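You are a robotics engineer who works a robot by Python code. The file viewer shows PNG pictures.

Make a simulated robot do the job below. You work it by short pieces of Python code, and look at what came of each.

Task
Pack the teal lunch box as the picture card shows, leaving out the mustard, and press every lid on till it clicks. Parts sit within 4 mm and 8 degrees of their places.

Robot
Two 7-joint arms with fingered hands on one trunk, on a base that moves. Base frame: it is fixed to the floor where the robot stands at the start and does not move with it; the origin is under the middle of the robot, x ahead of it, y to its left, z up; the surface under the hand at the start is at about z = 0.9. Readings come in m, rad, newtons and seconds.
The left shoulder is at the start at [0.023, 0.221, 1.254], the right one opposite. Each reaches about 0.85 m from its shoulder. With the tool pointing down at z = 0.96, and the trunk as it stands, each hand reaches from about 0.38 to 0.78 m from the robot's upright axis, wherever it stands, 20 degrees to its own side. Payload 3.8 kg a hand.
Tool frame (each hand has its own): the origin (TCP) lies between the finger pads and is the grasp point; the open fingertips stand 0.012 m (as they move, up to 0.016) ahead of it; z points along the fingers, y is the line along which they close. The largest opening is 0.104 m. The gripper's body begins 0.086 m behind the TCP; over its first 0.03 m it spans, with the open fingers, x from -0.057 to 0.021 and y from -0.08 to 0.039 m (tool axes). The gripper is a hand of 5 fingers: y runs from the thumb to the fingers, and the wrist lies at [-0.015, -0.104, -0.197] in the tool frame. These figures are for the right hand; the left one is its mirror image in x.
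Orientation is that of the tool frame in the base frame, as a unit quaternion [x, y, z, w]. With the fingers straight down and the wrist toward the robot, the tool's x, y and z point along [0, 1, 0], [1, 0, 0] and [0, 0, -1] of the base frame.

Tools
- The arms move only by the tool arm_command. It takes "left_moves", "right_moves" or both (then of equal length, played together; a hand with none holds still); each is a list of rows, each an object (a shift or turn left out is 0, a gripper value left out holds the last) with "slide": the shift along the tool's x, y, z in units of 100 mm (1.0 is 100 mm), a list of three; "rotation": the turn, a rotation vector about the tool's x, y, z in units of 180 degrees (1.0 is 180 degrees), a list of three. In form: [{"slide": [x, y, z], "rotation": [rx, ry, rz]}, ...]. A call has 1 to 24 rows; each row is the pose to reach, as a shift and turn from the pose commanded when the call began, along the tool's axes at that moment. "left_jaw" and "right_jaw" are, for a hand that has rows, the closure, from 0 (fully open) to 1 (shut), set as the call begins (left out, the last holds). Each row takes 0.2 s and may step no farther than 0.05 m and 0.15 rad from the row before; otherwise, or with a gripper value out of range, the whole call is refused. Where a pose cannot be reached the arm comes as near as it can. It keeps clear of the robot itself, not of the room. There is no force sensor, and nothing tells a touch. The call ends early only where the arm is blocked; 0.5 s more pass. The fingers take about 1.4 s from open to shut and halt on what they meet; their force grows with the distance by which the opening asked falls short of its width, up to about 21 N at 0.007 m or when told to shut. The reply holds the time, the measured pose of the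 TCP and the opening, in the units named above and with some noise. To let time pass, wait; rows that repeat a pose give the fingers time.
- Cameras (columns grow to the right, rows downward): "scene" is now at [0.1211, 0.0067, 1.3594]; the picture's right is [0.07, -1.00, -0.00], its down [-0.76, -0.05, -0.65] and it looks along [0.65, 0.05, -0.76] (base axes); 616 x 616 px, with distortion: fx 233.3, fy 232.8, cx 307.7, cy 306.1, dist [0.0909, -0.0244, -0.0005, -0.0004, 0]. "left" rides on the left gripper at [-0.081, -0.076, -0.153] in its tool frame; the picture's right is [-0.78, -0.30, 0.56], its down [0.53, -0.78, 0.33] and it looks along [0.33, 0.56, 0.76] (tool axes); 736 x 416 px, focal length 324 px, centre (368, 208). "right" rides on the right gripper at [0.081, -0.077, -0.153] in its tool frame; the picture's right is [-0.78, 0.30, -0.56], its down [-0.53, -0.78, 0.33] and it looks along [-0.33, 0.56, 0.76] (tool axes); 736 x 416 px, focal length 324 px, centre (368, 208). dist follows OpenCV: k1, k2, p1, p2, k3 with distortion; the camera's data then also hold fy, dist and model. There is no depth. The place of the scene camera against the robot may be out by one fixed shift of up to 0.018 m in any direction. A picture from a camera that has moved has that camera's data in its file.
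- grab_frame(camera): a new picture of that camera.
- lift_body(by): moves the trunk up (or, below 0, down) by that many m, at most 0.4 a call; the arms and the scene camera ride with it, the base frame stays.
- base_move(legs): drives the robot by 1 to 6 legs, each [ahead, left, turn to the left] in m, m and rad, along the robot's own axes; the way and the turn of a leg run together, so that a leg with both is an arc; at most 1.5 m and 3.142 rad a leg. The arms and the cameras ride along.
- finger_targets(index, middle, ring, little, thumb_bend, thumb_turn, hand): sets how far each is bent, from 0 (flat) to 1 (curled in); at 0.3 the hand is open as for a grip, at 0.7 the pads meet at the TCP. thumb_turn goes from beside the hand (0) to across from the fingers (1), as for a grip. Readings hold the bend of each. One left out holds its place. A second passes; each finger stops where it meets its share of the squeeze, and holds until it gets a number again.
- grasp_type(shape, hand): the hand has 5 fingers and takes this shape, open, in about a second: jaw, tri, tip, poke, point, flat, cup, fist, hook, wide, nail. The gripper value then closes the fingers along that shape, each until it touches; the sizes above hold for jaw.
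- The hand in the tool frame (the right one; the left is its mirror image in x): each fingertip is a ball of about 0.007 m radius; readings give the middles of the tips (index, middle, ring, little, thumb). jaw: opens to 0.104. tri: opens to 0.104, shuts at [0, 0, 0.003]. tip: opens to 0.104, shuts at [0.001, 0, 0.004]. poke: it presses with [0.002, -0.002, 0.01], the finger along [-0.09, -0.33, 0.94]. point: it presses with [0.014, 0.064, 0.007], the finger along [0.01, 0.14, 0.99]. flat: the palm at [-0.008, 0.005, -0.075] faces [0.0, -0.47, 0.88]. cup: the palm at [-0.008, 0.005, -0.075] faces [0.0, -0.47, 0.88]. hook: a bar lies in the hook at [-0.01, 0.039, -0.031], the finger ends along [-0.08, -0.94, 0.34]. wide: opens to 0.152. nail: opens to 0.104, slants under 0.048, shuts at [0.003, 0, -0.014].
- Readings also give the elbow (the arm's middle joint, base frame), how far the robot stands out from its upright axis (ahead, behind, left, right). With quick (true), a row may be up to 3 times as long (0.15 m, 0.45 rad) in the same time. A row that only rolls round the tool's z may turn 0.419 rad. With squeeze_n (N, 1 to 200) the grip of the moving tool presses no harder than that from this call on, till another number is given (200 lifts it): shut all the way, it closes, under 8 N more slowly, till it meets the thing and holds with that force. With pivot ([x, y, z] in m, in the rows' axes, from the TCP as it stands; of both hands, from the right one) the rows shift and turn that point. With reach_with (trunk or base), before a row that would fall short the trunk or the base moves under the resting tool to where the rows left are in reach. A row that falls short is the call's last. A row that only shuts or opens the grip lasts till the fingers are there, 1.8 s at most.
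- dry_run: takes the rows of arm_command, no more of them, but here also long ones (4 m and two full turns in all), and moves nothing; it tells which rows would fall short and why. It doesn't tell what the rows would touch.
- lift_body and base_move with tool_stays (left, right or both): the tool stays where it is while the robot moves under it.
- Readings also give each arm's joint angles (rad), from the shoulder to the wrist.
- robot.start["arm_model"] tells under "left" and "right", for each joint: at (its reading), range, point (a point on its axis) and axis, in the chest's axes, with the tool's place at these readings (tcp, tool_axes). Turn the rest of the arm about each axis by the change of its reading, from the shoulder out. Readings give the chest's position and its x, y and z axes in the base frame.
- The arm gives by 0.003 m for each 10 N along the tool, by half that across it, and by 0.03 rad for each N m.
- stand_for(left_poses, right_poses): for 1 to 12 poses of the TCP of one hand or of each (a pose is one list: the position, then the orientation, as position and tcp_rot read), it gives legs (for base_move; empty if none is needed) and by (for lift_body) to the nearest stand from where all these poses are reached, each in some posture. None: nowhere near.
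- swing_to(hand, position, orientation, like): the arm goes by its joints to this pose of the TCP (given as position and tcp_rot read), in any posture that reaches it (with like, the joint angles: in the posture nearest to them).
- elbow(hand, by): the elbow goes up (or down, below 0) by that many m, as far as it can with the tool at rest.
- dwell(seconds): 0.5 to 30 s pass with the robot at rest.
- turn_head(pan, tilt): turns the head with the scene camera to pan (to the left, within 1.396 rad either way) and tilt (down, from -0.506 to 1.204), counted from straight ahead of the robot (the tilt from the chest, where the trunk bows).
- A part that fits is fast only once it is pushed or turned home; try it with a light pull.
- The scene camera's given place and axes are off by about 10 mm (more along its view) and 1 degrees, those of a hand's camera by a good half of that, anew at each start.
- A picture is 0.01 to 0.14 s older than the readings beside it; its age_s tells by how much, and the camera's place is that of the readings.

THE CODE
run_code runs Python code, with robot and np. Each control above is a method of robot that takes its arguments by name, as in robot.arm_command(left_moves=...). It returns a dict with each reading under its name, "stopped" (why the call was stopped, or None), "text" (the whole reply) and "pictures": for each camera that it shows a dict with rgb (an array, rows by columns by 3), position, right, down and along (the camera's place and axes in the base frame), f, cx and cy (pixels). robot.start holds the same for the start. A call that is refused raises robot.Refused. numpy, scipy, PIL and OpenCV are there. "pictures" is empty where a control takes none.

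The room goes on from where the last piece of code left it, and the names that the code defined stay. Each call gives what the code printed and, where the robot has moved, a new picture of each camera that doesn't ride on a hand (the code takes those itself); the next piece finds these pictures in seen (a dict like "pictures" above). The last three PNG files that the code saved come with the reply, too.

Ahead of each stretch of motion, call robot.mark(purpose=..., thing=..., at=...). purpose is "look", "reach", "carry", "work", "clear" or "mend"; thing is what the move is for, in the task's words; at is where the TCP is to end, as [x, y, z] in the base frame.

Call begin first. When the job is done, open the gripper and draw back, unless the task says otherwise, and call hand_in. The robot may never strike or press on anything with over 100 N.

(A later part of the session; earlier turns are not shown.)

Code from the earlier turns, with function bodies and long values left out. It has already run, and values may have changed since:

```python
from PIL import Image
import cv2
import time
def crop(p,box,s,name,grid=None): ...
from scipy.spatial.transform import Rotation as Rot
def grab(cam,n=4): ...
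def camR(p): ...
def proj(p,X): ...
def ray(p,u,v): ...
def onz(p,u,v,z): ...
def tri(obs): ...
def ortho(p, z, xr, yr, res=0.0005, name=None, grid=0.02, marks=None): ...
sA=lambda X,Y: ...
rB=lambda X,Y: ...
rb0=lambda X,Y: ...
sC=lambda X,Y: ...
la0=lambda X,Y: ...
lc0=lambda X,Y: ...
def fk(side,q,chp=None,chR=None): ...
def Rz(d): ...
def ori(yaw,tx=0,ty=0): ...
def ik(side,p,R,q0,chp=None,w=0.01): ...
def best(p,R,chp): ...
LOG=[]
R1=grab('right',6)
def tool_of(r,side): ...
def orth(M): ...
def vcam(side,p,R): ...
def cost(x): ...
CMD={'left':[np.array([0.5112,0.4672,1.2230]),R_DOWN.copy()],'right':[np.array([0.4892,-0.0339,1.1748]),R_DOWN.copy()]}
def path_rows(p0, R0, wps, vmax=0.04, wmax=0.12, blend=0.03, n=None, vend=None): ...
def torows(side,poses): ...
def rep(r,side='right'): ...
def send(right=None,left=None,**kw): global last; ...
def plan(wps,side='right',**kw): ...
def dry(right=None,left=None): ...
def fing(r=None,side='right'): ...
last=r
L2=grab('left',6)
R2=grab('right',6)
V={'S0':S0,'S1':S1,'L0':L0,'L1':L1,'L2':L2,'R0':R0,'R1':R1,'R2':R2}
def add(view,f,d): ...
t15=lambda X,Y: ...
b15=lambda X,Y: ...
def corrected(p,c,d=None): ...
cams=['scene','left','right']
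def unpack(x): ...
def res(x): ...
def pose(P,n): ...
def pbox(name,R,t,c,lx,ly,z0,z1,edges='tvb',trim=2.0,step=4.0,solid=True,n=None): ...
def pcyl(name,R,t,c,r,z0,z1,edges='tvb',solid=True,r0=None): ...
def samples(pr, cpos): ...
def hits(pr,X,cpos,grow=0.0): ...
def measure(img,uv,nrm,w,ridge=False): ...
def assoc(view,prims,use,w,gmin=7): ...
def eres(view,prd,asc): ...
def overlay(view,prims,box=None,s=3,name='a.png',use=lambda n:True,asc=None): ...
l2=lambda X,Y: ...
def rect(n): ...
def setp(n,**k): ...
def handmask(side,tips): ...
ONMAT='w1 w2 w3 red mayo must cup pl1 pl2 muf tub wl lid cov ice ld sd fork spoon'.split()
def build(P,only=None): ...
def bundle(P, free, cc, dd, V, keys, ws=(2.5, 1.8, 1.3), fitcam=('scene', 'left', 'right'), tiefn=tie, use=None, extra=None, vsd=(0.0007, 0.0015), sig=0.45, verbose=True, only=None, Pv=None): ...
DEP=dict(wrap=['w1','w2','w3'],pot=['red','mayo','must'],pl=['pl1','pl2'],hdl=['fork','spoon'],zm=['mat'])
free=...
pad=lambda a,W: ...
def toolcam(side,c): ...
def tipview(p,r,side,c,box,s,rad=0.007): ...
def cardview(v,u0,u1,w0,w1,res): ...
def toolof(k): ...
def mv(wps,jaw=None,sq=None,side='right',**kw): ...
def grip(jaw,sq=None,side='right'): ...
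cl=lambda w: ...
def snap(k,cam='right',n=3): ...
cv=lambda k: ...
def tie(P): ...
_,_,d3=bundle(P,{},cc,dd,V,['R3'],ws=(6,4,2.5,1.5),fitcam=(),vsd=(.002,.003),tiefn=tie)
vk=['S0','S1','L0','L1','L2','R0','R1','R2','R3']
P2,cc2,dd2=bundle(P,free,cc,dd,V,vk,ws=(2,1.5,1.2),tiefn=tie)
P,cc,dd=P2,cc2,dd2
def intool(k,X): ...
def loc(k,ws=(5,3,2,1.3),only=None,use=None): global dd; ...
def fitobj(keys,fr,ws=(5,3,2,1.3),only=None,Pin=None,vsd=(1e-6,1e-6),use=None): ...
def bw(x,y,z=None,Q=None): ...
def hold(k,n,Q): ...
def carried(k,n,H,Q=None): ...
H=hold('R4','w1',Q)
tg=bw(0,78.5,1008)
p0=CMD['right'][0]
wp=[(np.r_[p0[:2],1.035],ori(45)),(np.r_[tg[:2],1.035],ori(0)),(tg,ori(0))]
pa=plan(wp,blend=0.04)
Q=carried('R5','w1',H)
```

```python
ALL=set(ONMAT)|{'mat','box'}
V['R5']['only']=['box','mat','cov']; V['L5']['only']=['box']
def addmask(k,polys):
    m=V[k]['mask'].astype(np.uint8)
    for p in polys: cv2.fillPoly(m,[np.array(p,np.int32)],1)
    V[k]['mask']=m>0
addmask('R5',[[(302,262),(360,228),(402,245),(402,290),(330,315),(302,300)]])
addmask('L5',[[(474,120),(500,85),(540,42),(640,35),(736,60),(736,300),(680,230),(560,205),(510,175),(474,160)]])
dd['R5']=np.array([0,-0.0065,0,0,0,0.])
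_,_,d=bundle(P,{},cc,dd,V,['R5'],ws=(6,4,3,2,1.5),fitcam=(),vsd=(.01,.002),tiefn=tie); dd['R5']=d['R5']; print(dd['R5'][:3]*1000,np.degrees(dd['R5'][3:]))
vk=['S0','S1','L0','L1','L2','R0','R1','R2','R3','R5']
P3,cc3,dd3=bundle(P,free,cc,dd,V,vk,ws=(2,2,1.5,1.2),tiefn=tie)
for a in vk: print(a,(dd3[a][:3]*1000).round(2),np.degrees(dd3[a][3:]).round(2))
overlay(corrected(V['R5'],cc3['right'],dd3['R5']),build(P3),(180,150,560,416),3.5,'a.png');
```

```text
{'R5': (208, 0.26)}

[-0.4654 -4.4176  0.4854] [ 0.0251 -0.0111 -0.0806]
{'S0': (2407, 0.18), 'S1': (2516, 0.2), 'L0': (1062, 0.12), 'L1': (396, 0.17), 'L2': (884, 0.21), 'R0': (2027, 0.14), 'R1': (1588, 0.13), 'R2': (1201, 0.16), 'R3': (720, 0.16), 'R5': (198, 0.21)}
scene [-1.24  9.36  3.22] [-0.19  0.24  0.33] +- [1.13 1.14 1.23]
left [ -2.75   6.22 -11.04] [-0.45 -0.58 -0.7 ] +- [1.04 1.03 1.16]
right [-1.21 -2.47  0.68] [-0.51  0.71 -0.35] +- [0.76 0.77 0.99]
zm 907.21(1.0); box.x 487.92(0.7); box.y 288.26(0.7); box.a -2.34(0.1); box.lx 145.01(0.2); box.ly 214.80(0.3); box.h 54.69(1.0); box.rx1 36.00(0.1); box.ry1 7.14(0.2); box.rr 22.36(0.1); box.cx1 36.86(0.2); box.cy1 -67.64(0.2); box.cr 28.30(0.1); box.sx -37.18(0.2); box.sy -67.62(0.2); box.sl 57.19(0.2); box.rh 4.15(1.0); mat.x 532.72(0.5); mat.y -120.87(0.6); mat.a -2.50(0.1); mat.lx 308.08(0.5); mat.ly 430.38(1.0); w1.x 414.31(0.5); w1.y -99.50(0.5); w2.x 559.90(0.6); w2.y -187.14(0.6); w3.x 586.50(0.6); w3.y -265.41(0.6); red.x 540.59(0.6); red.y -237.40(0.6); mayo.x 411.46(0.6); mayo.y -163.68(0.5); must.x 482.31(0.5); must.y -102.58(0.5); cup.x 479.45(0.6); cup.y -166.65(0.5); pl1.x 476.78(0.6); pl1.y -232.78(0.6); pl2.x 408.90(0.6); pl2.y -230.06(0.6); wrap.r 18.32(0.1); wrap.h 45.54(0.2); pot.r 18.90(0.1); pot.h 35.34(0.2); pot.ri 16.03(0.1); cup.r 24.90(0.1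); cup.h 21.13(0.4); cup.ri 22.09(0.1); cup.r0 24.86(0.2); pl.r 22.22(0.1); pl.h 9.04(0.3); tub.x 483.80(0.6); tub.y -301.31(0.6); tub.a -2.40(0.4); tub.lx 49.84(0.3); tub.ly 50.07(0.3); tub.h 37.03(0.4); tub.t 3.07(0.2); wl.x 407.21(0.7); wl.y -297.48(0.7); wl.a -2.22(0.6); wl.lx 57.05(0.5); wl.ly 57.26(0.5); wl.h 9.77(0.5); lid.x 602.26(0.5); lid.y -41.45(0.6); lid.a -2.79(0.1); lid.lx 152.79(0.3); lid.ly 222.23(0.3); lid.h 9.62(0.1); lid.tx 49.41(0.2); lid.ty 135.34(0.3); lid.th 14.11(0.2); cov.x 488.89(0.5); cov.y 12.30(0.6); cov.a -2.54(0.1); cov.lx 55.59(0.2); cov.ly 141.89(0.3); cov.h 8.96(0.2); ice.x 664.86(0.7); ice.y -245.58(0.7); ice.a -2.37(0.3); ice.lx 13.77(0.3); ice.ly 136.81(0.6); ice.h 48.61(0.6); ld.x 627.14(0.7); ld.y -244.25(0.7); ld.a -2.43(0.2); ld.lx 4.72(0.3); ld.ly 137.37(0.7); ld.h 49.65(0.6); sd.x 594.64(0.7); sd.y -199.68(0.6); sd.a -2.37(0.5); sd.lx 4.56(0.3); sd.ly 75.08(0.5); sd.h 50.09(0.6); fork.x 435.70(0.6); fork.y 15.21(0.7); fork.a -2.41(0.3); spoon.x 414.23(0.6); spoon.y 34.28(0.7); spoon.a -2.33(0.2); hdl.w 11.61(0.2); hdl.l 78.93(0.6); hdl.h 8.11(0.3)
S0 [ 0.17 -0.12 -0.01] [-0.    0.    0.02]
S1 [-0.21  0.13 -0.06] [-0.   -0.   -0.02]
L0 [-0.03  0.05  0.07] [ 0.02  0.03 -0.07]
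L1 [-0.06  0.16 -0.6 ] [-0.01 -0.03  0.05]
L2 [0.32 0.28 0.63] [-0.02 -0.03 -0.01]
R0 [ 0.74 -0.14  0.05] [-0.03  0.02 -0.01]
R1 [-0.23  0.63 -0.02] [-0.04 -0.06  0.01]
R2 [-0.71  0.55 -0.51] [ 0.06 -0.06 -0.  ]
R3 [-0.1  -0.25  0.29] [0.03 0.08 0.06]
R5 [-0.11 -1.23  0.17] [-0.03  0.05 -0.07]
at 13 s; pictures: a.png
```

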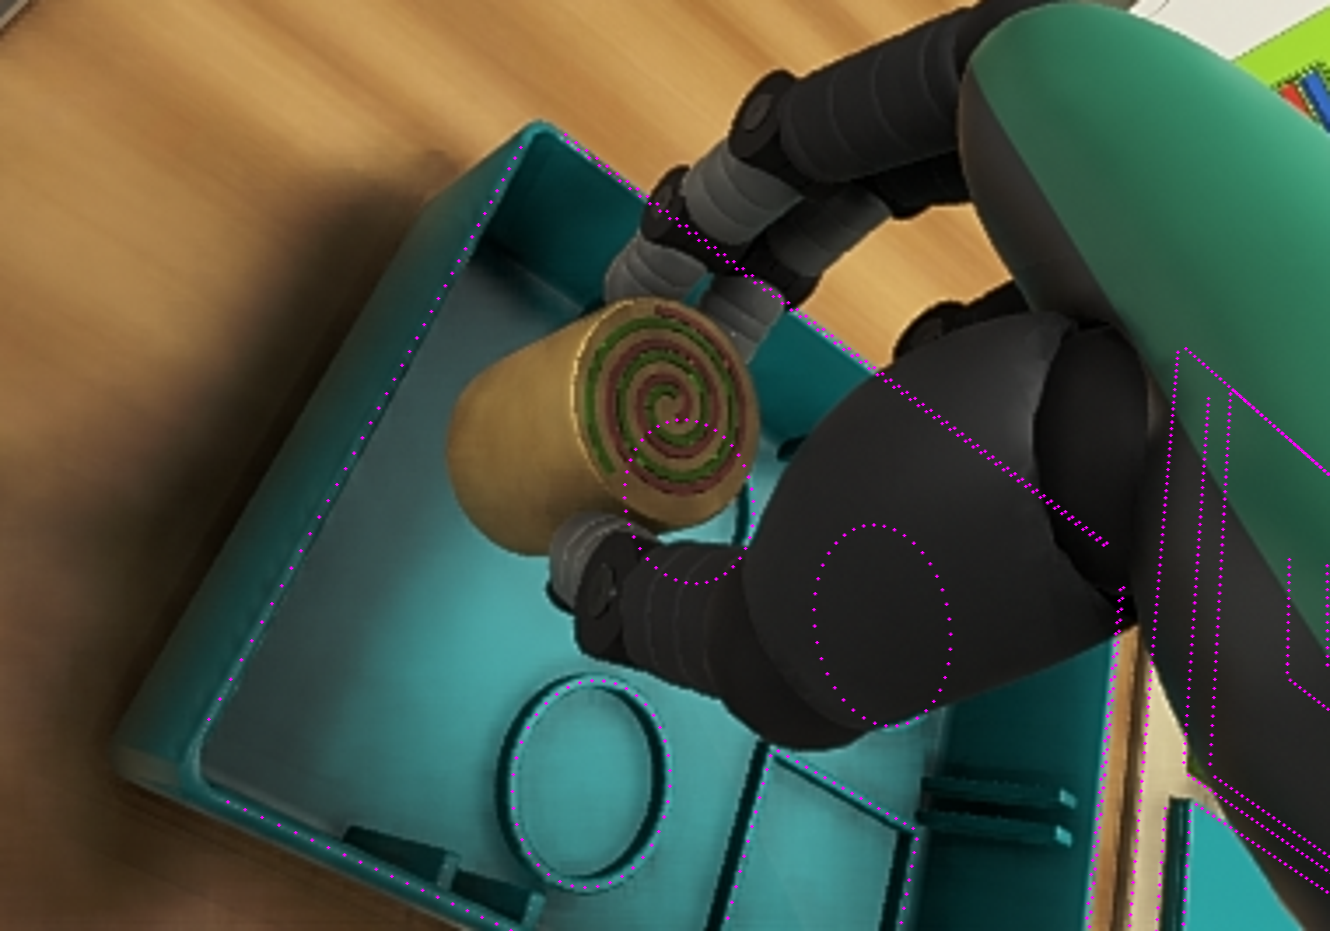

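```python
src2=r'''
def gbundle(G,sd,G0,views,ws=(2,1.5,1.2),sig=0.45,extra=None,verbose=True,its=2):
    """G: flat dict of all values; sd: free keys -> prior sd; G0 prior means; views: key -> fn(G) giving (view, Pdict, only, use)"""
    G=dict(G); fk_=list(sd); N=len(fk_)
    class Tr(dict):
        def __init__(s,d): super().__init__(d); s.used=set()
        def __getitem__(s,k): s.used.add(k); return super().__getitem__(k)
    for w in ws:
        A={}
        for k,fn in views.items():
            vw,Pk,only,use=fn(G); A[k]=assoc(vw,build(Pk,only),use,w*(0.6 if vw['cam']=='scene' else 1))
        for it in range(its):
            Hs=np.zeros((N,N)); g=np.zeros(N); st={}
            for k,fn in views.items():
                if not A[k]: continue
                vw,Pk,only,use=fn(G); grp={a[0].split('/')[0] for a in A[k]}; prd={p['name']:p for p in build(Pk,grp)}
                Xs=[samples(prd[a[0]],vw['position'])[0][a[1]] for a in A[k]]; U,Nn,Wt=[np.concatenate([a[i] for a in A[k]]) for i in (2,3,4)]
                f=lambda v,X:((proj(v,X)-U)*Nn).sum(1); Xa=np.concatenate(Xs); r=f(vw,Xa); J=np.zeros((len(r),N))
                for j,key in enumerate(fk_):
                    if key.startswith('v:') and key.split(':')[1] not in (k,V[k].get('link')): continue
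                    Q=dict(G); Q[key]+=0.01; v2,Qk,_,_=fn(Q); aff=set()
                    for c_ in {q.split('.')[0] for q in Qk if Qk[q]!=Pk[q]}: aff|=set(DEP.get(c_,[c_]))
                    aff&=grp; X2=Xa
                    if aff:
                        pq={p['name']:p for p in build(Qk,aff)}; X2=np.concatenate([samples(pq[a[0]],vw['position'])[0][a[1]] if a[0] in pq else x for a,x in zip(A[k],Xs)])
                    J[:,j]=(f(v2,X2)-r)/0.01
                wt=Wt**2/(1+(r/sig)**2)/sig**2*0.15*(0.35 if vw['cam']=='scene' else 1)
                Hs+=J.T@(J*wt[:,None]); g+=J.T@(wt*r); st[k]=(len(r),round(float(np.median(np.abs(r))),2))
            s_=np.array([sd[k] for k in fk_]); Hs+=np.diag(1/s_**2); g+=np.array([G[k]-G0.get(k,0) for k in fk_])/s_**2
            if extra is not None:
                r=extra(G); J=np.zeros((len(r),N))
                for j,key in enumerate(fk_):
                    Q=dict(G); Q[key]+=0.01; J[:,j]=(extra(Q)-r)/0.01
                Hs+=J.T@J; g+=J.T@r
            dx=-np.linalg.solve(Hs,g)
            for j,key in enumerate(fk_): G[key]+=dx[j]
    e=dict(zip(fk_,np.sqrt(np.diag(np.linalg.inv(Hs)))))
    if verbose: print(st)
    return G,e
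def six(G,p): 
    a=np.array([G.get(p+str(i),0.) for i in range(6)]); return np.r_[a[:3]/1000,np.radians(a[3:])]
def put6(G,p,v):
    for i,x in enumerate(np.r_[v[:3]*1000,np.degrees(v[3:])]): G[p+str(i)]=float(x)
def gview(G,k):
    v=corrected(V[k],six(G,'c:'+V[k]['cam']+':'),six(G,'v:'+k+':')); fs=1+G.get('f:'+v['cam'],0)/100; v['f']=v['f']*fs
    if 'fy' in v: v['fy']=v['fy']*fs
    if k in ('S0','L0','R0'):
        Rr=Rz(G['b:a']); v['position']=Rr@v['position']+np.array([G['b:x'],G['b:y'],0])/1000
        for a in ('right','down','along'): v[a]=Rr@v[a]
    return v
def gP(G): return tie({k:v for k,v in G.items() if ':' not in k})
def setpose(Q,n,R,t):
    e=Rot.from_matrix(R).as_euler('xyz',degrees=True); Q.update({n+'.x':t[0]*1000,n+'.y':t[1]*1000,n+'.z':t[2]*1000,n+'.a':e[2],n+'.rx':e[0],n+'.ry':e[1]}); return Q
'''
exec(src2); open('lib2.py','w').write(src2)
G=dict(P3); G.update({'b:x':0.,'b:y':0.,'b:a':0.})
for c in cams: put6(G,'c:'+c+':',cc3[c]); G['f:'+c]=0.
vk=['S0','S1','L0','L1','L2','R0','R1','R2','R3','R4','R5','L5']
for k in vk: put6(G,'v:'+k+':',dd3.get(k,np.zeros(6)))
put6(G,'v:R4:',dd3['R3']); put6(G,'v:L5:',dd3['L2'])
# held wrap: its pose in the world in R5 (free), and in R4 standing on the mat; same pose in the camera
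G.update({'h:x':414.8,'h:y':-97.2,'h:rx':0.,'h:ry':0.})
def heldP(G,k):
    Q=gP(G); v4=gview(G,'R4'); R=Rot.from_euler('xy',[G['h:rx'],G['h:ry']],degrees=True).as_matrix(); t=np.array([G['h:x'],G['h:y'],G['zm']])/1000
    if k!='R4':
        v5=gview(G,'R5'); M=camR(v5)@camR(v4).T; t=v5['position']+M@(t-v4['position']); R=M@R
    return setpose(Q,'w1',R,t)
anyn=lambda n:True
views={k:(lambda G,k=k:(gview(G,k),gP(G),None,anyn)) for k in vk[:9]}
views['R4']=lambda G:(gview(G,'R4'),heldP(G,'R4'),None,anyn)
V['R5']['mask']=handmask('right',np.array(V['R5']['r']['right_fingertips'])); V['L5']['mask']=V['L2']['mask'].copy()
addmask('L5',[[(498,120),(500,85),(540,42),(640,35),(736,60),(736,300),(680,230),(560,205),(515,175),(515,156),(555,150),(555,110)]])
views['R5']=lambda G:(gview(G,'R5'),heldP(G,'R5'),['box','mat','cov','w1'],anyn)
views['L5']=lambda G:(gview(G,'L5'),heldP(G,'L5'),['box','w1'],anyn); V['L5']['link']='R5'
def mksd(fsd=None,bsd=4):
    sd={k:5. for k in free}; sd.update({'b:x':bsd,'b:y':bsd,'b:a':bsd/10,'h:x':3,'h:y':3,'h:rx':1,'h:ry':1})
    for c in cams:
        m=1 if c=='scene' else .55
        for i in range(6): sd['c:%s:%d'%(c,i)]=m*(7 if i<3 else .7)
        if fsd: sd['f:'+c]=fsd
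    for k in vk:
        for i in range(6): sd['v:%s:%d'%(k,i)]=.7 if i<3 else .09
    return sd
G0={k:v for k,v in G.items() if ':' not in k or k in('h:x','h:y')}
def show(G,e):
    for c in cams: print(c,[round(G['c:%s:%d'%(c,i)],2) for i in range(6)],[round(e['c:%s:%d'%(c,i)],1) for i in range(3)],'f',round(G['f:'+c],2))
    print({k:(round(G[k],2),round(e[k],2)) for k in e if k[:2] in('b:','h:') or k in ('zm','box.x','box.y','box.a','box.h','box.lx','box.ly','box.rh','lid.lx','lid.ly','cov.ly')})
    for k in vk: print(k,np.round([G['v:%s:%d'%(k,i)] for i in range(6)],2).tolist(),end=' ')
    print()
t0=time.time(); G1,e1=gbundle(G,mksd(),G0,views,ws=(4,2.5,1.5,1.2)); show(G1,e1); print(time.time()-t0)
G2,e2=gbundle(G1,mksd(1.0),G0,views,ws=(2,1.5,1.2)); show(G2,e2)
```

```text
{'S0': (2389, 0.2), 'S1': (2471, 0.22), 'L0': (1070, 0.1), 'L1': (398, 0.16), 'L2': (874, 0.19), 'R0': (2028, 0.13), 'R1': (1621, 0.13), 'R2': (1199, 0.18), 'R3': (716, 0.14), 'R4': (699, 0.13), 'R5': (234, 0.21), 'L5': (195, 0.22)}
scene [np.float64(0.15), np.float64(9.6), np.float64(2.48), np.float64(-0.21), np.float64(0.16), np.float64(0.3)] [np.float64(1.5), np.float64(1.4), np.float64(1.5)] f 0.0
left [np.float64(-3.04), np.float64(6.51), np.float64(-11.39), np.float64(-0.48), np.float64(-0.49), np.float64(-0.74)] [np.float64(1.1), np.float64(1.1), np.float64(1.2)] f 0.0
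right [np.float64(-0.82), np.float64(-1.47), np.float64(0.68), np.float64(-0.44), np.float64(0.7), np.float64(-0.36)] [np.float64(0.8), np.float64(0.8), np.float64(1.0)] f 0.0
{'zm': (np.float64(907.22), np.float64(1.01)), 'box.x': (np.float64(487.55), np.float64(0.76)), 'box.y': (np.float64(287.82), np.float64(0.8)), 'box.a': (np.float64(-2.27), np.float64(0.1)), 'box.lx': (np.float64(145.1), np.float64(0.28)), 'box.ly': (np.float64(215.18), np.float64(0.41)), 'box.h': (np.float64(54.6), np.float64(0.98)), 'box.rh': (np.float64(3.58), np.float64(1.02)), 'lid.lx': (np.float64(152.81), np.float64(0.31)), 'lid.ly': (np.float64(222.16), np.float64(0.41)), 'cov.ly': (np.float64(142.06), np.float64(0.33)), 'b:x': (np.float64(1.06), np.float64(0.71)), 'b:y': (np.float64(-0.47), np.float64(0.96)), 'b:a': (np.float64(0.04), np.float64(0.07)), 'h:x': (np.float64(415.82), np.float64(0.73)), 'h:y': (np.float64(-98.97), np.float64(0.64)), 'h:rx': (np.float64(-0.63), np.float64(0.44)), 'h:ry': (np.float64(0.3), np.float64(0.37))}
S0 [-0.06, -0.04, -0.1, -0.02, 0.01, 0.03] S1 [0.0, 0.04, 0.01, 0.01, -0.01, -0.02] L0 [-0.31, -0.04, 0.09, 0.0, 0.06, -0.06] L1 [0.06, 0.21, -0.53, -0.01, -0.03, 0.04] L2 [0.2, 0.11, 0.29, -0.02, -0.03, -0.02] R0 [0.4, 0.07, 0.07, -0.08, 0.01, -0.02] R1 [-0.03, 0.39, 0.11, -0.02, -0.08, -0.02] R2 [-0.59, 0.58, -0.56, 0.04, -0.07, -0.02] R3 [0.15, -0.28, 0.23, 0.03, 0.06, 0.04] R4 [0.22, -0.32, 0.19, 0.03, 0.06, 0.05] R5 [-0.21, -0.73, 0.26, -0.05, 0.07, -0.07] L5 [0.14, 0.21, 0.27, 0.0, -0.02, -0.01] 
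13.58659553527832
{'S0': (2379, 0.2), 'S1': (2463, 0.21), 'L0': (1073, 0.1), 'L1': (399, 0.16), 'L2': (873, 0.2), 'R0': (2028, 0.13), 'R1': (1621, 0.12), 'R2': (1199, 0.18), 'R3': (715, 0.14), 'R4': (697, 0.13), 'R5': (235, 0.2), 'L5': (192, 0.22)}
scene [np.float64(0.2), np.float64(9.41), np.float64(3.85), np.float64(-0.22), np.float64(0.15), np.float64(0.31)] [np.float64(1.5), np.float64(1.5), np.float64(2.8)] f -0.3
left [np.float64(-3.0), np.float64(6.53), np.float64(-10.69), np.float64(-0.48), np.float64(-0.52), np.float64(-0.74)] [np.float64(1.1), np.float64(1.1), np.float64(1.4)] f -0.29
right [np.float64(-0.89), np.float64(-1.51), np.float64(0.53), np.float64(-0.45), np.float64(0.71), np.float64(-0.35)] [np.float64(0.8), np.float64(0.8), np.float64(1.1)] f 0.04
{'zm': (np.float64(907.28), np.float64(1.01)), 'box.x': (np.float64(487.56), np.float64(0.76)), 'box.y': (np.float64(287.85), np.float64(0.8)), 'box.a': (np.float64(-2.26), np.float64(0.1)), 'box.lx': (np.float64(145.11), np.float64(0.28)), 'box.ly': (np.float64(215.24), np.float64(0.41)), 'box.h': (np.float64(54.62), np.float64(0.98)), 'box.rh': (np.float64(3.6), np.float64(1.02)), 'lid.lx': (np.float64(152.81), np.float64(0.31)), 'lid.ly': (np.float64(222.14), np.float64(0.41)), 'cov.ly': (np.float64(142.08), np.float64(0.33)), 'b:x': (np.float64(1.14), np.float64(0.72)), 'b:y': (np.float64(-0.54), np.float64(0.96)), 'b:a': (np.float64(0.04), np.float64(0.07)), 'h:x': (np.float64(415.91), np.float64(0.73)), 'h:y': (np.float64(-98.9), np.float64(0.64)), 'h:rx': (np.float64(-0.44), np.float64(0.44)), 'h:ry': (np.float64(0.36), np.float64(0.36))}
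S0 [-0.04, -0.04, -0.17, -0.02, 0.01, 0.02] S1 [-0.0, 0.04, 0.08, 0.02, -0.01, -0.02] L0 [-0.28, -0.05, 0.04, 0.0, 0.05, -0.06] L1 [0.05, 0.23, -0.46, -0.01, -0.03, 0.04] L2 [0.18, 0.11, 0.28, -0.02, -0.03, -0.02] R0 [0.35, 0.07, 0.12, -0.07, 0.01, -0.02] R1 [-0.04, 0.38, 0.13, -0.01, -0.08, -0.02] R2 [-0.51, 0.56, -0.54, 0.04, -0.07, -0.02] R3 [0.26, -0.29, 0.24, 0.03, 0.07, 0.04] R4 [0.34, -0.33, 0.21, 0.03, 0.06, 0.05] R5 [-0.18, -0.73, 0.25, -0.05, 0.08, -0.07] L5 [0.13, 0.18, 0.26, 0.0, -0.02, -0.01]
at 13 s; pictures: none, as the robot has not moved
```

```python
G=G1; P=gP(G); cc={c:six(G,'c:'+c+':') for c in cams}
for k in vk: dd[k]=six(G,'v:'+k+':')
P={k:float(v) for k,v in P.items()}
Image.fromarray(np.hstack([tipview(L2,V['L2']['r'],'left',cc['left'],(320,150,450,406),4),tipview(R1,LOG[0],'right',cc['right'],(286,150,416,406),4),tipview(R2,V['R2']['r'],'right',cc['right'],(315,150,415,406),4)])).save('a.png')
Q=heldP(G,'R5'); print({k:round(Q[k],2) for k in Q if k.startswith('w1')})
overlay(cv('L5'),build(Q),(420,35,620,230),5,'b.png',use=lambda n:n.startswith(('box','w1')))
print({k:round(v,1) for k,v in P.items()})
```

```text
{'w1.x': np.float64(490.26), 'w1.y': np.float64(366.11), 'w1.z': np.float64(967.83), 'w1.a': np.float64(-45.08), 'w1.rx': np.float64(-0.75), 'w1.ry': np.float64(0.39)}
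{'zt': 899.5, 'zm': 907.2, 'box.x': 487.5, 'box.y': 287.8, 'box.a': -2.3, 'box.z': 903.0, 'box.lx': 145.1, 'box.ly': 215.2, 'box.h': 54.6, 'box.t': 2.5, 'box.zf': 3.0, 'box.rx1': 36.0, 'box.ry1': 6.9, 'box.rr': 22.4, 'box.cx1': 36.9, 'box.cy1': -67.9, 'box.cr': 28.3, 'box.sx': -37.3, 'box.sy': -67.9, 'box.sl': 57.2, 'box.rh': 3.6, 'mat.x': 533.0, 'mat.y': -121.7, 'mat.a': -2.4, 'mat.z': 903.0, 'mat.lx': 307.8, 'mat.ly': 430.6, 'w1.x': 414.4, 'w1.y': -100.3, 'w1.z': 907.2, 'w1.a': 0.0, 'w2.x': 560.0, 'w2.y': -187.8, 'w2.z': 907.2, 'w2.a': 0.0, 'w3.x': 586.6, 'w3.y': -265.9, 'w3.z': 907.2, 'w3.a': 0.0, 'red.x': 540.8, 'red.y': -237.9, 'red.z': 907.2, 'red.a': 0.0, 'mayo.x': 411.7, 'mayo.y': -164.4, 'mayo.z': 907.2, 'mayo.a': 0.0, 'must.x': 482.4, 'must.y': -103.3, 'must.z': 907.2, 'must.a': 0.0, 'cup.x': 479.6, 'cup.y': -167.3, 'cup.z': 907.2, 'cup.a': 0.0, 'pl1.x': 477.0, 'pl1.y': -233.5, 'pl1.z': 907.2, 'pl1.a': 0.0, 'pl2.x': 408.9, 'pl2.y': -230.8, 'pl2.z': 907.2, 'pl2.a': 0.0, 'muf.x': 535.0, 'muf.y': -298.5, 'muf.z': 907.2, 'muf.a': 0.0, 'wrap.r': 18.3, 'wrap.h': 45.7, 'pot.r': 18.9, 'pot.h': 35.5, 'pot.ri': 16.0, 'cup.r': 24.9, 'cup.h': 21.3, 'cup.ri': 22.1, 'cup.r0': 24.8, 'pl.r': 22.3, 'pl.h': 9.1, 'pl.t': 9.1, 'muf.r': 20.0, 'muf.h': 27.0, 'tub.x': 484.1, 'tub.y': -302.0, 'tub.z': 907.2, 'tub.a': -2.4, 'tub.lx': 49.7, 'tub.ly': 49.9, 'tub.h': 37.1, 'tub.t': 2.9, 'wl.x': 407.6, 'wl.y': -298.1, 'wl.z': 907.2, 'wl.a': -2.2, 'wl.lx': 57.0, 'wl.ly': 57.0, 'wl.h': 9.9, 'wl.t': 9.9, 'lid.x': 602.3, 'lid.y': -42.1, 'lid.z': 907.2, 'lid.a': -2.7, 'lid.lx': 152.8, 'lid.ly': 222.2, 'lid.h': 9.7, 'lid.t': 9.7, 'lid.tx': 49.4, 'lid.ty': 135.3, 'lid.th': 14.0, 'lid.tt': 2.5, 'cov.x': 489.0, 'cov.y': 11.6, 'cov.z': 907.2, 'cov.a': -2.5, 'cov.lx': 55.5, 'cov.ly': 142.1, 'cov.h':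 9.0, 'cov.t': 9.0, 'ice.x': 664.9, 'ice.y': -246.0, 'ice.z': 907.2, 'ice.a': -2.3, 'ice.lx': 13.7, 'ice.ly': 136.8, 'ice.h': 49.0, 'ld.x': 627.2, 'ld.y': -244.7, 'ld.z': 907.2, 'ld.a': -2.4, 'ld.lx': 4.4, 'ld.ly': 137.2, 'ld.h': 49.9, 'sd.x': 594.7, 'sd.y': -200.2, 'sd.z': 907.2, 'sd.a': -2.3, 'sd.lx': 4.4, 'sd.ly': 75.1, 'sd.h': 50.3, 'fork.x': 435.8, 'fork.y': 14.4, 'fork.z': 907.2, 'fork.a': -2.4, 'spoon.x': 414.3, 'spoon.y': 33.4, 'spoon.z': 907.2, 'spoon.a': -2.3, 'hdl.w': 11.1, 'hdl.l': 78.9, 'hdl.h': 8.6, 'hdl.c': 21.0}
at 13 s; pictures: a.png, b.png
```

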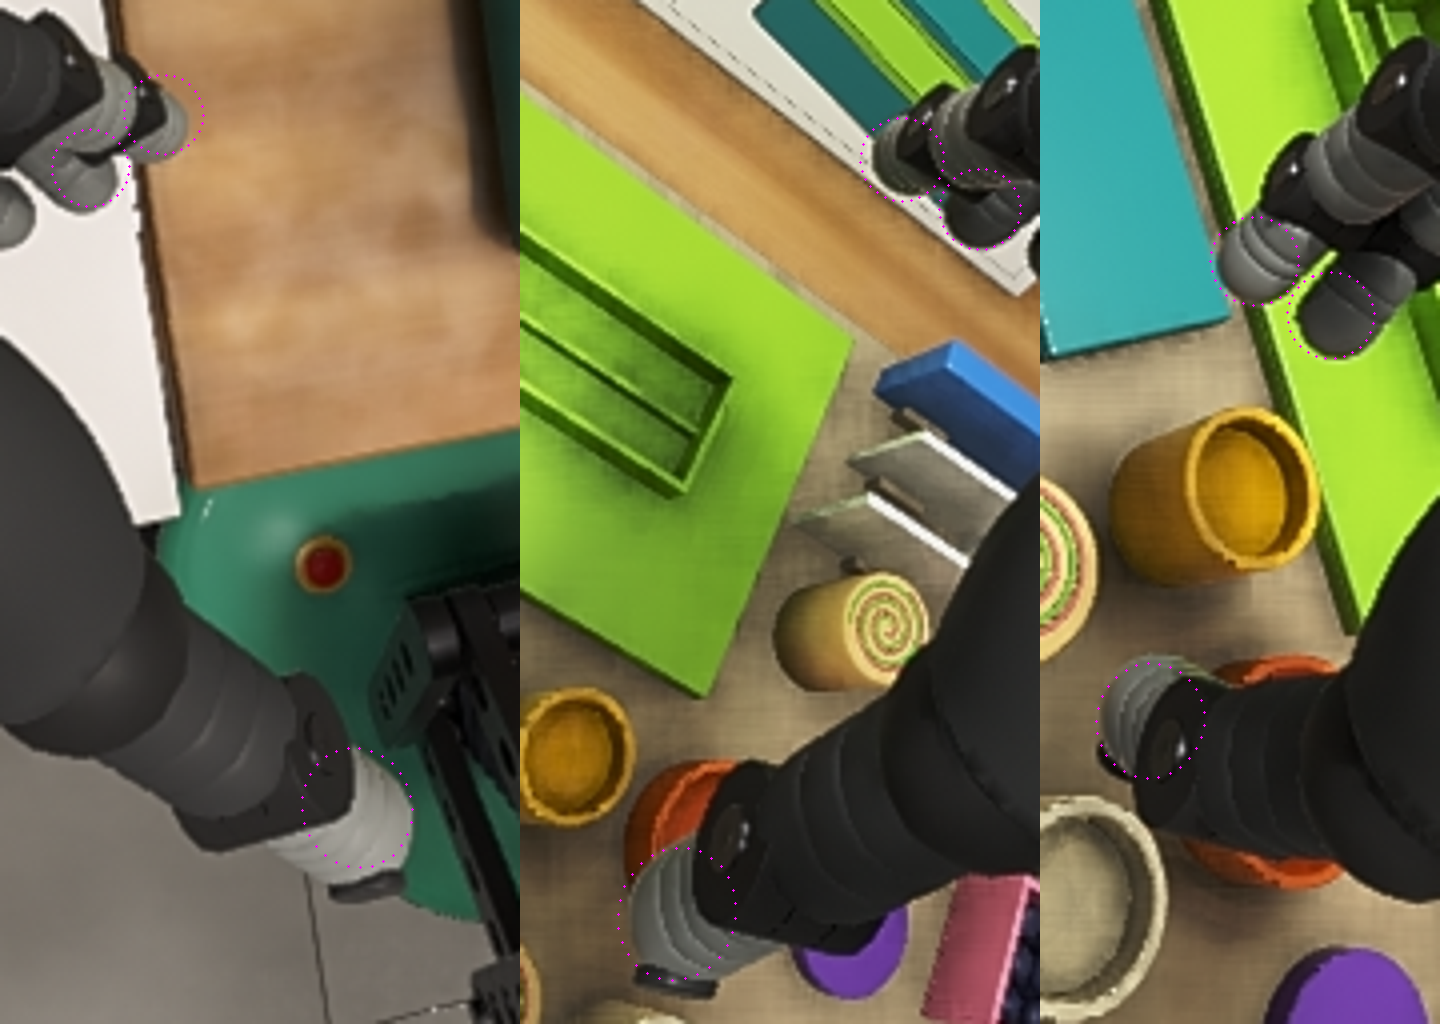

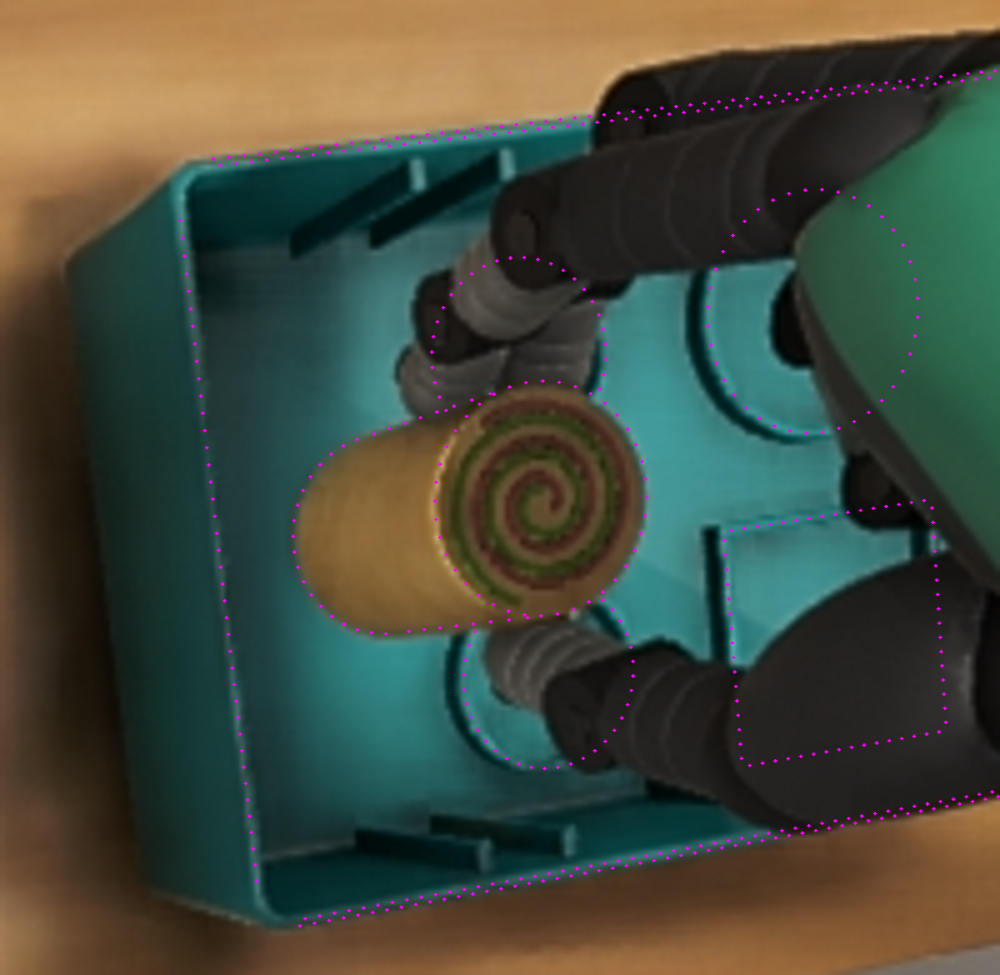

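```python
l5=lambda X,Y:(420+X/5-.5,35+Y/5-.5); r5=lambda X,Y:(180+X/3.5-.5,150+Y/3.5-.5)
for n,a,b in (('iDIP',(432,310),(667,205)),('iPIP',(518,237),(760,120)),('tIP',(565,722),(599,598))):
    X_,e=tri([(cv('L5'),*l5(*a)),(cv('R5'),*r5(*b))]); print(n,intool('R5',X_*1000).round(1),e)
d=bw(0,79.0,905.2)-np.array([Q['w1.x'],Q['w1.y'],Q['w1.z']])/1000; print(d)
tg=CMD['right'][0]+d
mv([(tg,ori(0))],vmax=0.02); fing()
snap('R6'); snap('L6','left')
a=overlay(cv('R6'),[],(200,150,500,416),3,None); b=overlay(cv('L6'),[],(420,30,680,230),4,None)
Image.fromarray(np.hstack([a,b[:a.shape[0]]])).save('a.png')
```

```text
iDIP [14.2 32.6 -5.7] [[0.8, -0.4], [-1.0, -0.1]]
iPIP [ 17.   36.6 -32.3] [[1.2, -0.5], [-1.5, -0.1]]
tIP [  5.7 -33.8 -12.1] [[0.5, -0.2], [-0.8, -0.0]]
[ 0.0004  0.0006 -0.0626]
right t 14.8 stopped None pos [0.4913 0.3638 0.9463] err mm [-0.  -1.7  0.9] deg [0.08 0.08 0.  ] w 0.0306 q [1.286, -0.054, -1.534, 1.328, 0.599, -1.433, 1.435]
tri [0.58, 0.59, 1.0, 1.0, 0.57, 1.0] [[8.6, 22.0, 4.8], [-8.4, 21.1, 3.7], [-25.0, -3.3, -64.8], [-37.1, -5.0, -71.5], [0.8, -25.4, 2.6]]
at 15 s; pictures: scene, a.png
```

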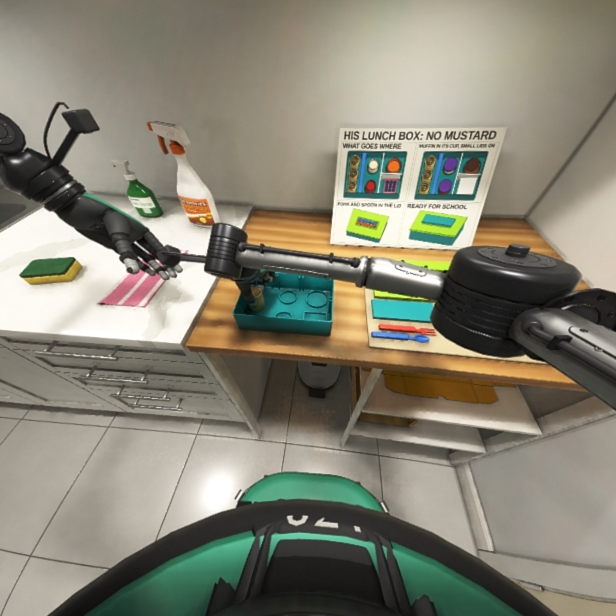

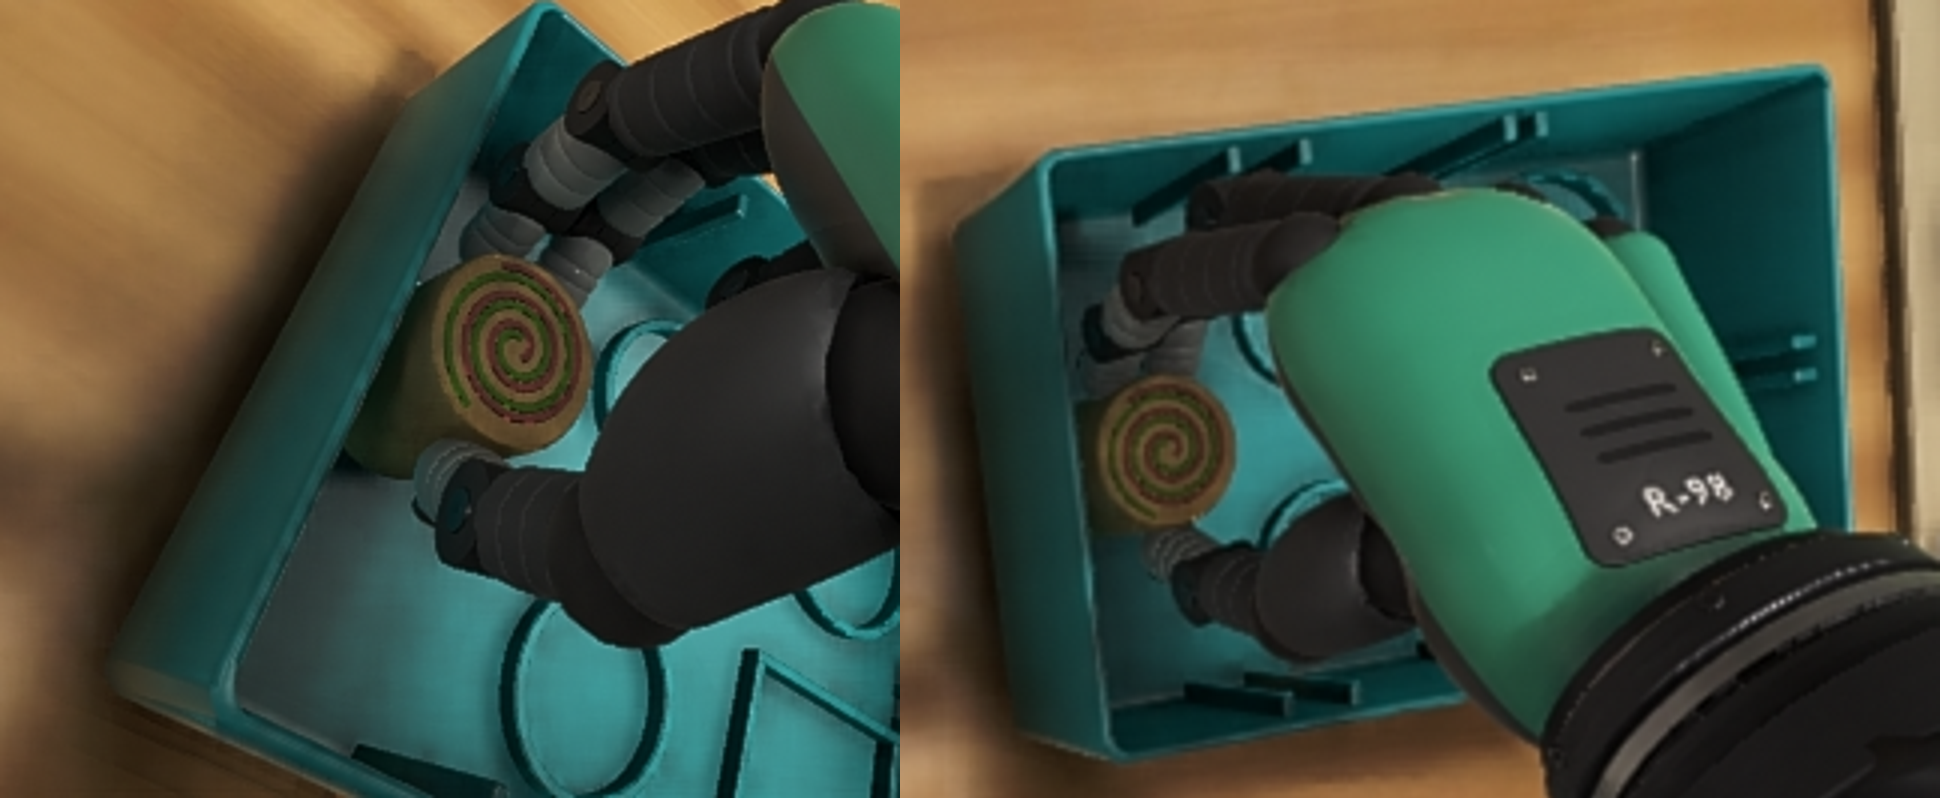

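```python
def relfit(names,keys,Pin,fr,ws=(3,2,1.5,1.2),extra_only=('box',),vsd=(1.2,.15),lsd=(.5,.06),pr=True):
    """fit objects + view poses jointly, box fixed; prints the objects in the box frame"""
    G=dict(Pin); sd=dict(fr); G0=dict(Pin)
    for c in cams: put6(G,'c:'+c+':',cc[c])
    vs={}
    for k in keys:
        put6(G,'v:'+k+':',dd[k]); s=vsd if V[k]['cam']=='right' else lsd
        for i in range(6): sd['v:%s:%d'%(k,i)]=s[0] if i<3 else s[1]
        vs[k]=lambda G,k=k:(gview(G,k),{a:b for a,b in G.items() if ':' not in a},None,lambda n:n.split('/')[0] in set(names)|set(extra_only))
    G,e=gbundle(G,sd,G0,vs,ws=ws,verbose=pr)
    for k in keys: dd[k]=six(G,'v:'+k+':')
    Q={a:float(b) for a,b in G.items() if ':' not in a}
    if pr:
        for k in keys: print(' ',k,np.round([G['v:%s:%d'%(k,i)] for i in range(6)],2),end='')
        print()
        for n in names: print(' ',n,inbox(Q,n),{a.split('.')[1]:round(float(e[a]),1) for a in fr if a.startswith(n+'.')})
    return Q
def inbox(Q,n):
    R,t=pose(Q,'box'); B,a=pose(Q,n); x=R.T@(a-t)*1000; e=Rot.from_matrix(R.T@B).as_euler('xyz',degrees=True)
    return 'x %.1f y %.1f z %.1f tilt %.1f %.1f yaw %.1f'%(x[0],x[1],a[2]*1000,*e)
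LREF=cv('L5')
def lsnap(k,n=3):
    p=snap(k,'left',n); ref=corrected(V['L5'],np.zeros(6),dd['L5'])
    for a in ('position','right','down','along'): p[a]=ref[a].copy()
    # hand of the other arm: dark grey or green pixels
    hsv=cv2.cvtColor(p['rgb'],cv2.COLOR_RGB2HSV).astype(int); h,s,v=hsv[...,0],hsv[...,1],hsv[...,2]
    m=(((s<60)&(v<135))|((h>66)&(h<84)&(s>70))).astype(np.uint8); m=cv2.morphologyEx(m,cv2.MORPH_OPEN,np.ones((5,5),np.uint8)); m=cv2.dilate(cv2.morphologyEx(m,cv2.MORPH_CLOSE,np.ones((7,7),np.uint8)),np.ones((7,7),np.uint8))
    p['mask']=p['mask']|(m>0); return p
lsnap('L6')
H=hold('R5','w1',Q); Q=carried('R6','w1',H); Q['w1.rx']=Q['w1.ry']=0.
Q=relfit(['w1'],['R6','L6'],Q,{'w1.x':2,'w1.y':2,'w1.z':2})
print(hold('R6','w1',Q)[1]*1000,H[1]*1000)
m=V['L6']['rgb'].copy(); m[V['L6']['mask']]//=3; Image.fromarray(m).save('b.png')
```

```text
{'R6': (129, 0.21), 'L6': (319, 0.19)}
  R6 [-0.55  0.28  0.04  0.02  0.03 -0.12]  L6 [-0.01  0.01  0.12  0.   -0.01 -0.02]
  w1 x 0.8 y 79.2 z 906.0 tilt 0.0 0.0 yaw -42.8 {'x': 0.4, 'y': 0.6, 'z': 0.9}
[ 0.4681  0.4226 39.4924] [ 0.521   0.1182 39.7973]
at 15 s; pictures: b.png
```

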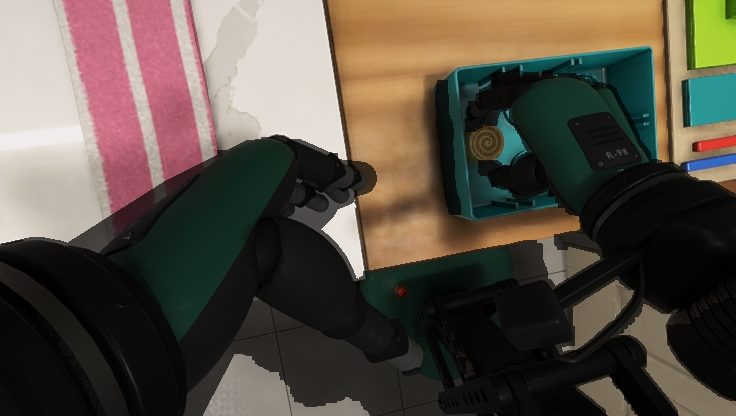

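```python
for n in ('x','y','z'): P['w1.'+n]=Q['w1.'+n]
for yw in (-47,-35,133):
    p=bw(-43.9,79,955); 
    print(yw,dry([(np.r_[CMD['right'][0][:2],1.02],ori(0)),(np.r_[p[:2],1.02],ori(yw)),(p,ori(yw))]).split('\nright fingertips')[0])
robot.mark(purpose='clear',thing='wrap',at=[*CMD['right'][0][:2].tolist(),1.02])
grip(cl(46),8)
p0=CMD['right'][0]; tg=np.array([0.560,-0.1878,1.005])
pa=plan([(np.r_[p0[:2],1.03],ori(0)),(np.r_[tg[:2]+[0,0.03],1.03],ori(70)),(tg,ori(75))],blend=0.04)
print(len(pa),dry(pa+[(np.r_[tg[:2],0.95]+[-.005,-.019,0],ori(75))]).split('\nright fingertips')[0])
```

```text
-47 every row is in reach
-35 every row is in reach
133 every row is in reach
right t 16.3 stopped None pos [0.4914 0.364  0.9461] err mm [ 0.1 -1.5  0.7] deg [0.08 0.08 0.  ] w 0.0443 q [1.286, -0.054, -1.534, 1.326, 0.599, -1.433, 1.433]
tri [0.52, 0.52, 0.96, 0.97, 0.52, 1.0] [[8.5, 29.8, 4.5], [-9.0, 29.6, 4.0], [-24.9, -7.0, -56.7], [-35.7, -7.5, -63.0], [-0.5, -31.1, 2.7]]
19 every row is in reach
at 16 s; pictures: scene
```

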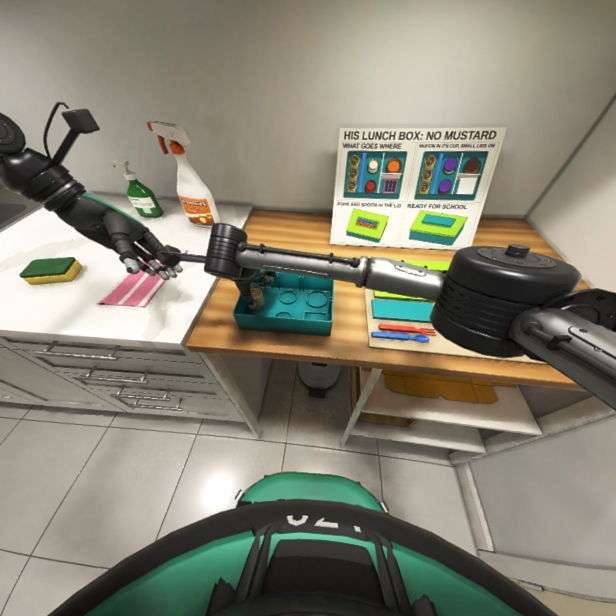

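```python
def ft(**k):
    global last
    r=robot.finger_targets(hand='right',**k); last=r; rep(r); fing(r); return r
def shape(s):
    global last
    r=robot.grasp_type(shape=s,hand='right'); last=r; fing(r); return r
tg=np.array([0.5551,-0.2062,1.0])
robot.mark(purpose='reach',thing='wrap',at=[0.5551,-0.2062,0.952])
send(plan([(np.r_[p0[:2],1.03],ori(0)),(np.r_[tg[:2]+[0,0.03],1.03],ori(70)),(tg,ori(75))],blend=0.04))
shape('tip'); 
snap('R7'); lsnap('L7')
loc('R7',use=lambda k,n:not n.startswith(('w1','box')))
overlay(cv('R7'),build(P),(100,0,600,416),2.6,'a.png')
Q=relfit(['w1'],['L7'],P,{'w1.x':2,'w1.y':2})
overlay(cv('L7'),build(Q),(420,30,680,230),4,'b.png');
```

```text
right t 20.6 stopped None pos [ 0.5553 -0.2065  1.    ] err mm [ 0.2 -0.3  0. ] deg [ 0.1  -0.13  0.07] w 0.0443 q [1.332, 0.876, -1.134, 0.717, 1.937, -1.532, -1.522]
tip [0.3, 0.9, 0.95, 0.96, 0.3, 0.97] [[-0.5, 58.1, 2.2], [-8.3, -2.7, -42.8], [-24.4, -7.5, -56.3], [-35.8, -8.0, -62.0], [0.4, -58.5, 1.6]]
R7 dv [ 0.2 -0.9  0.2] [ 0.02 -0.01 -0.22] tool-cmd [ 1.  -0.2  0.1] [-0.09 -0.06  0.07]
{'L7': (607, 0.16)}
  L7 [-0.05  0.11 -0.02 -0.01 -0.01 -0.  ]
  w1 x 0.5 y 80.2 z 906.0 tilt 0.0 0.0 yaw 2.3 {'x': 0.3, 'y': 0.3}
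at 21 s; pictures: scene, a.png, b.png
```

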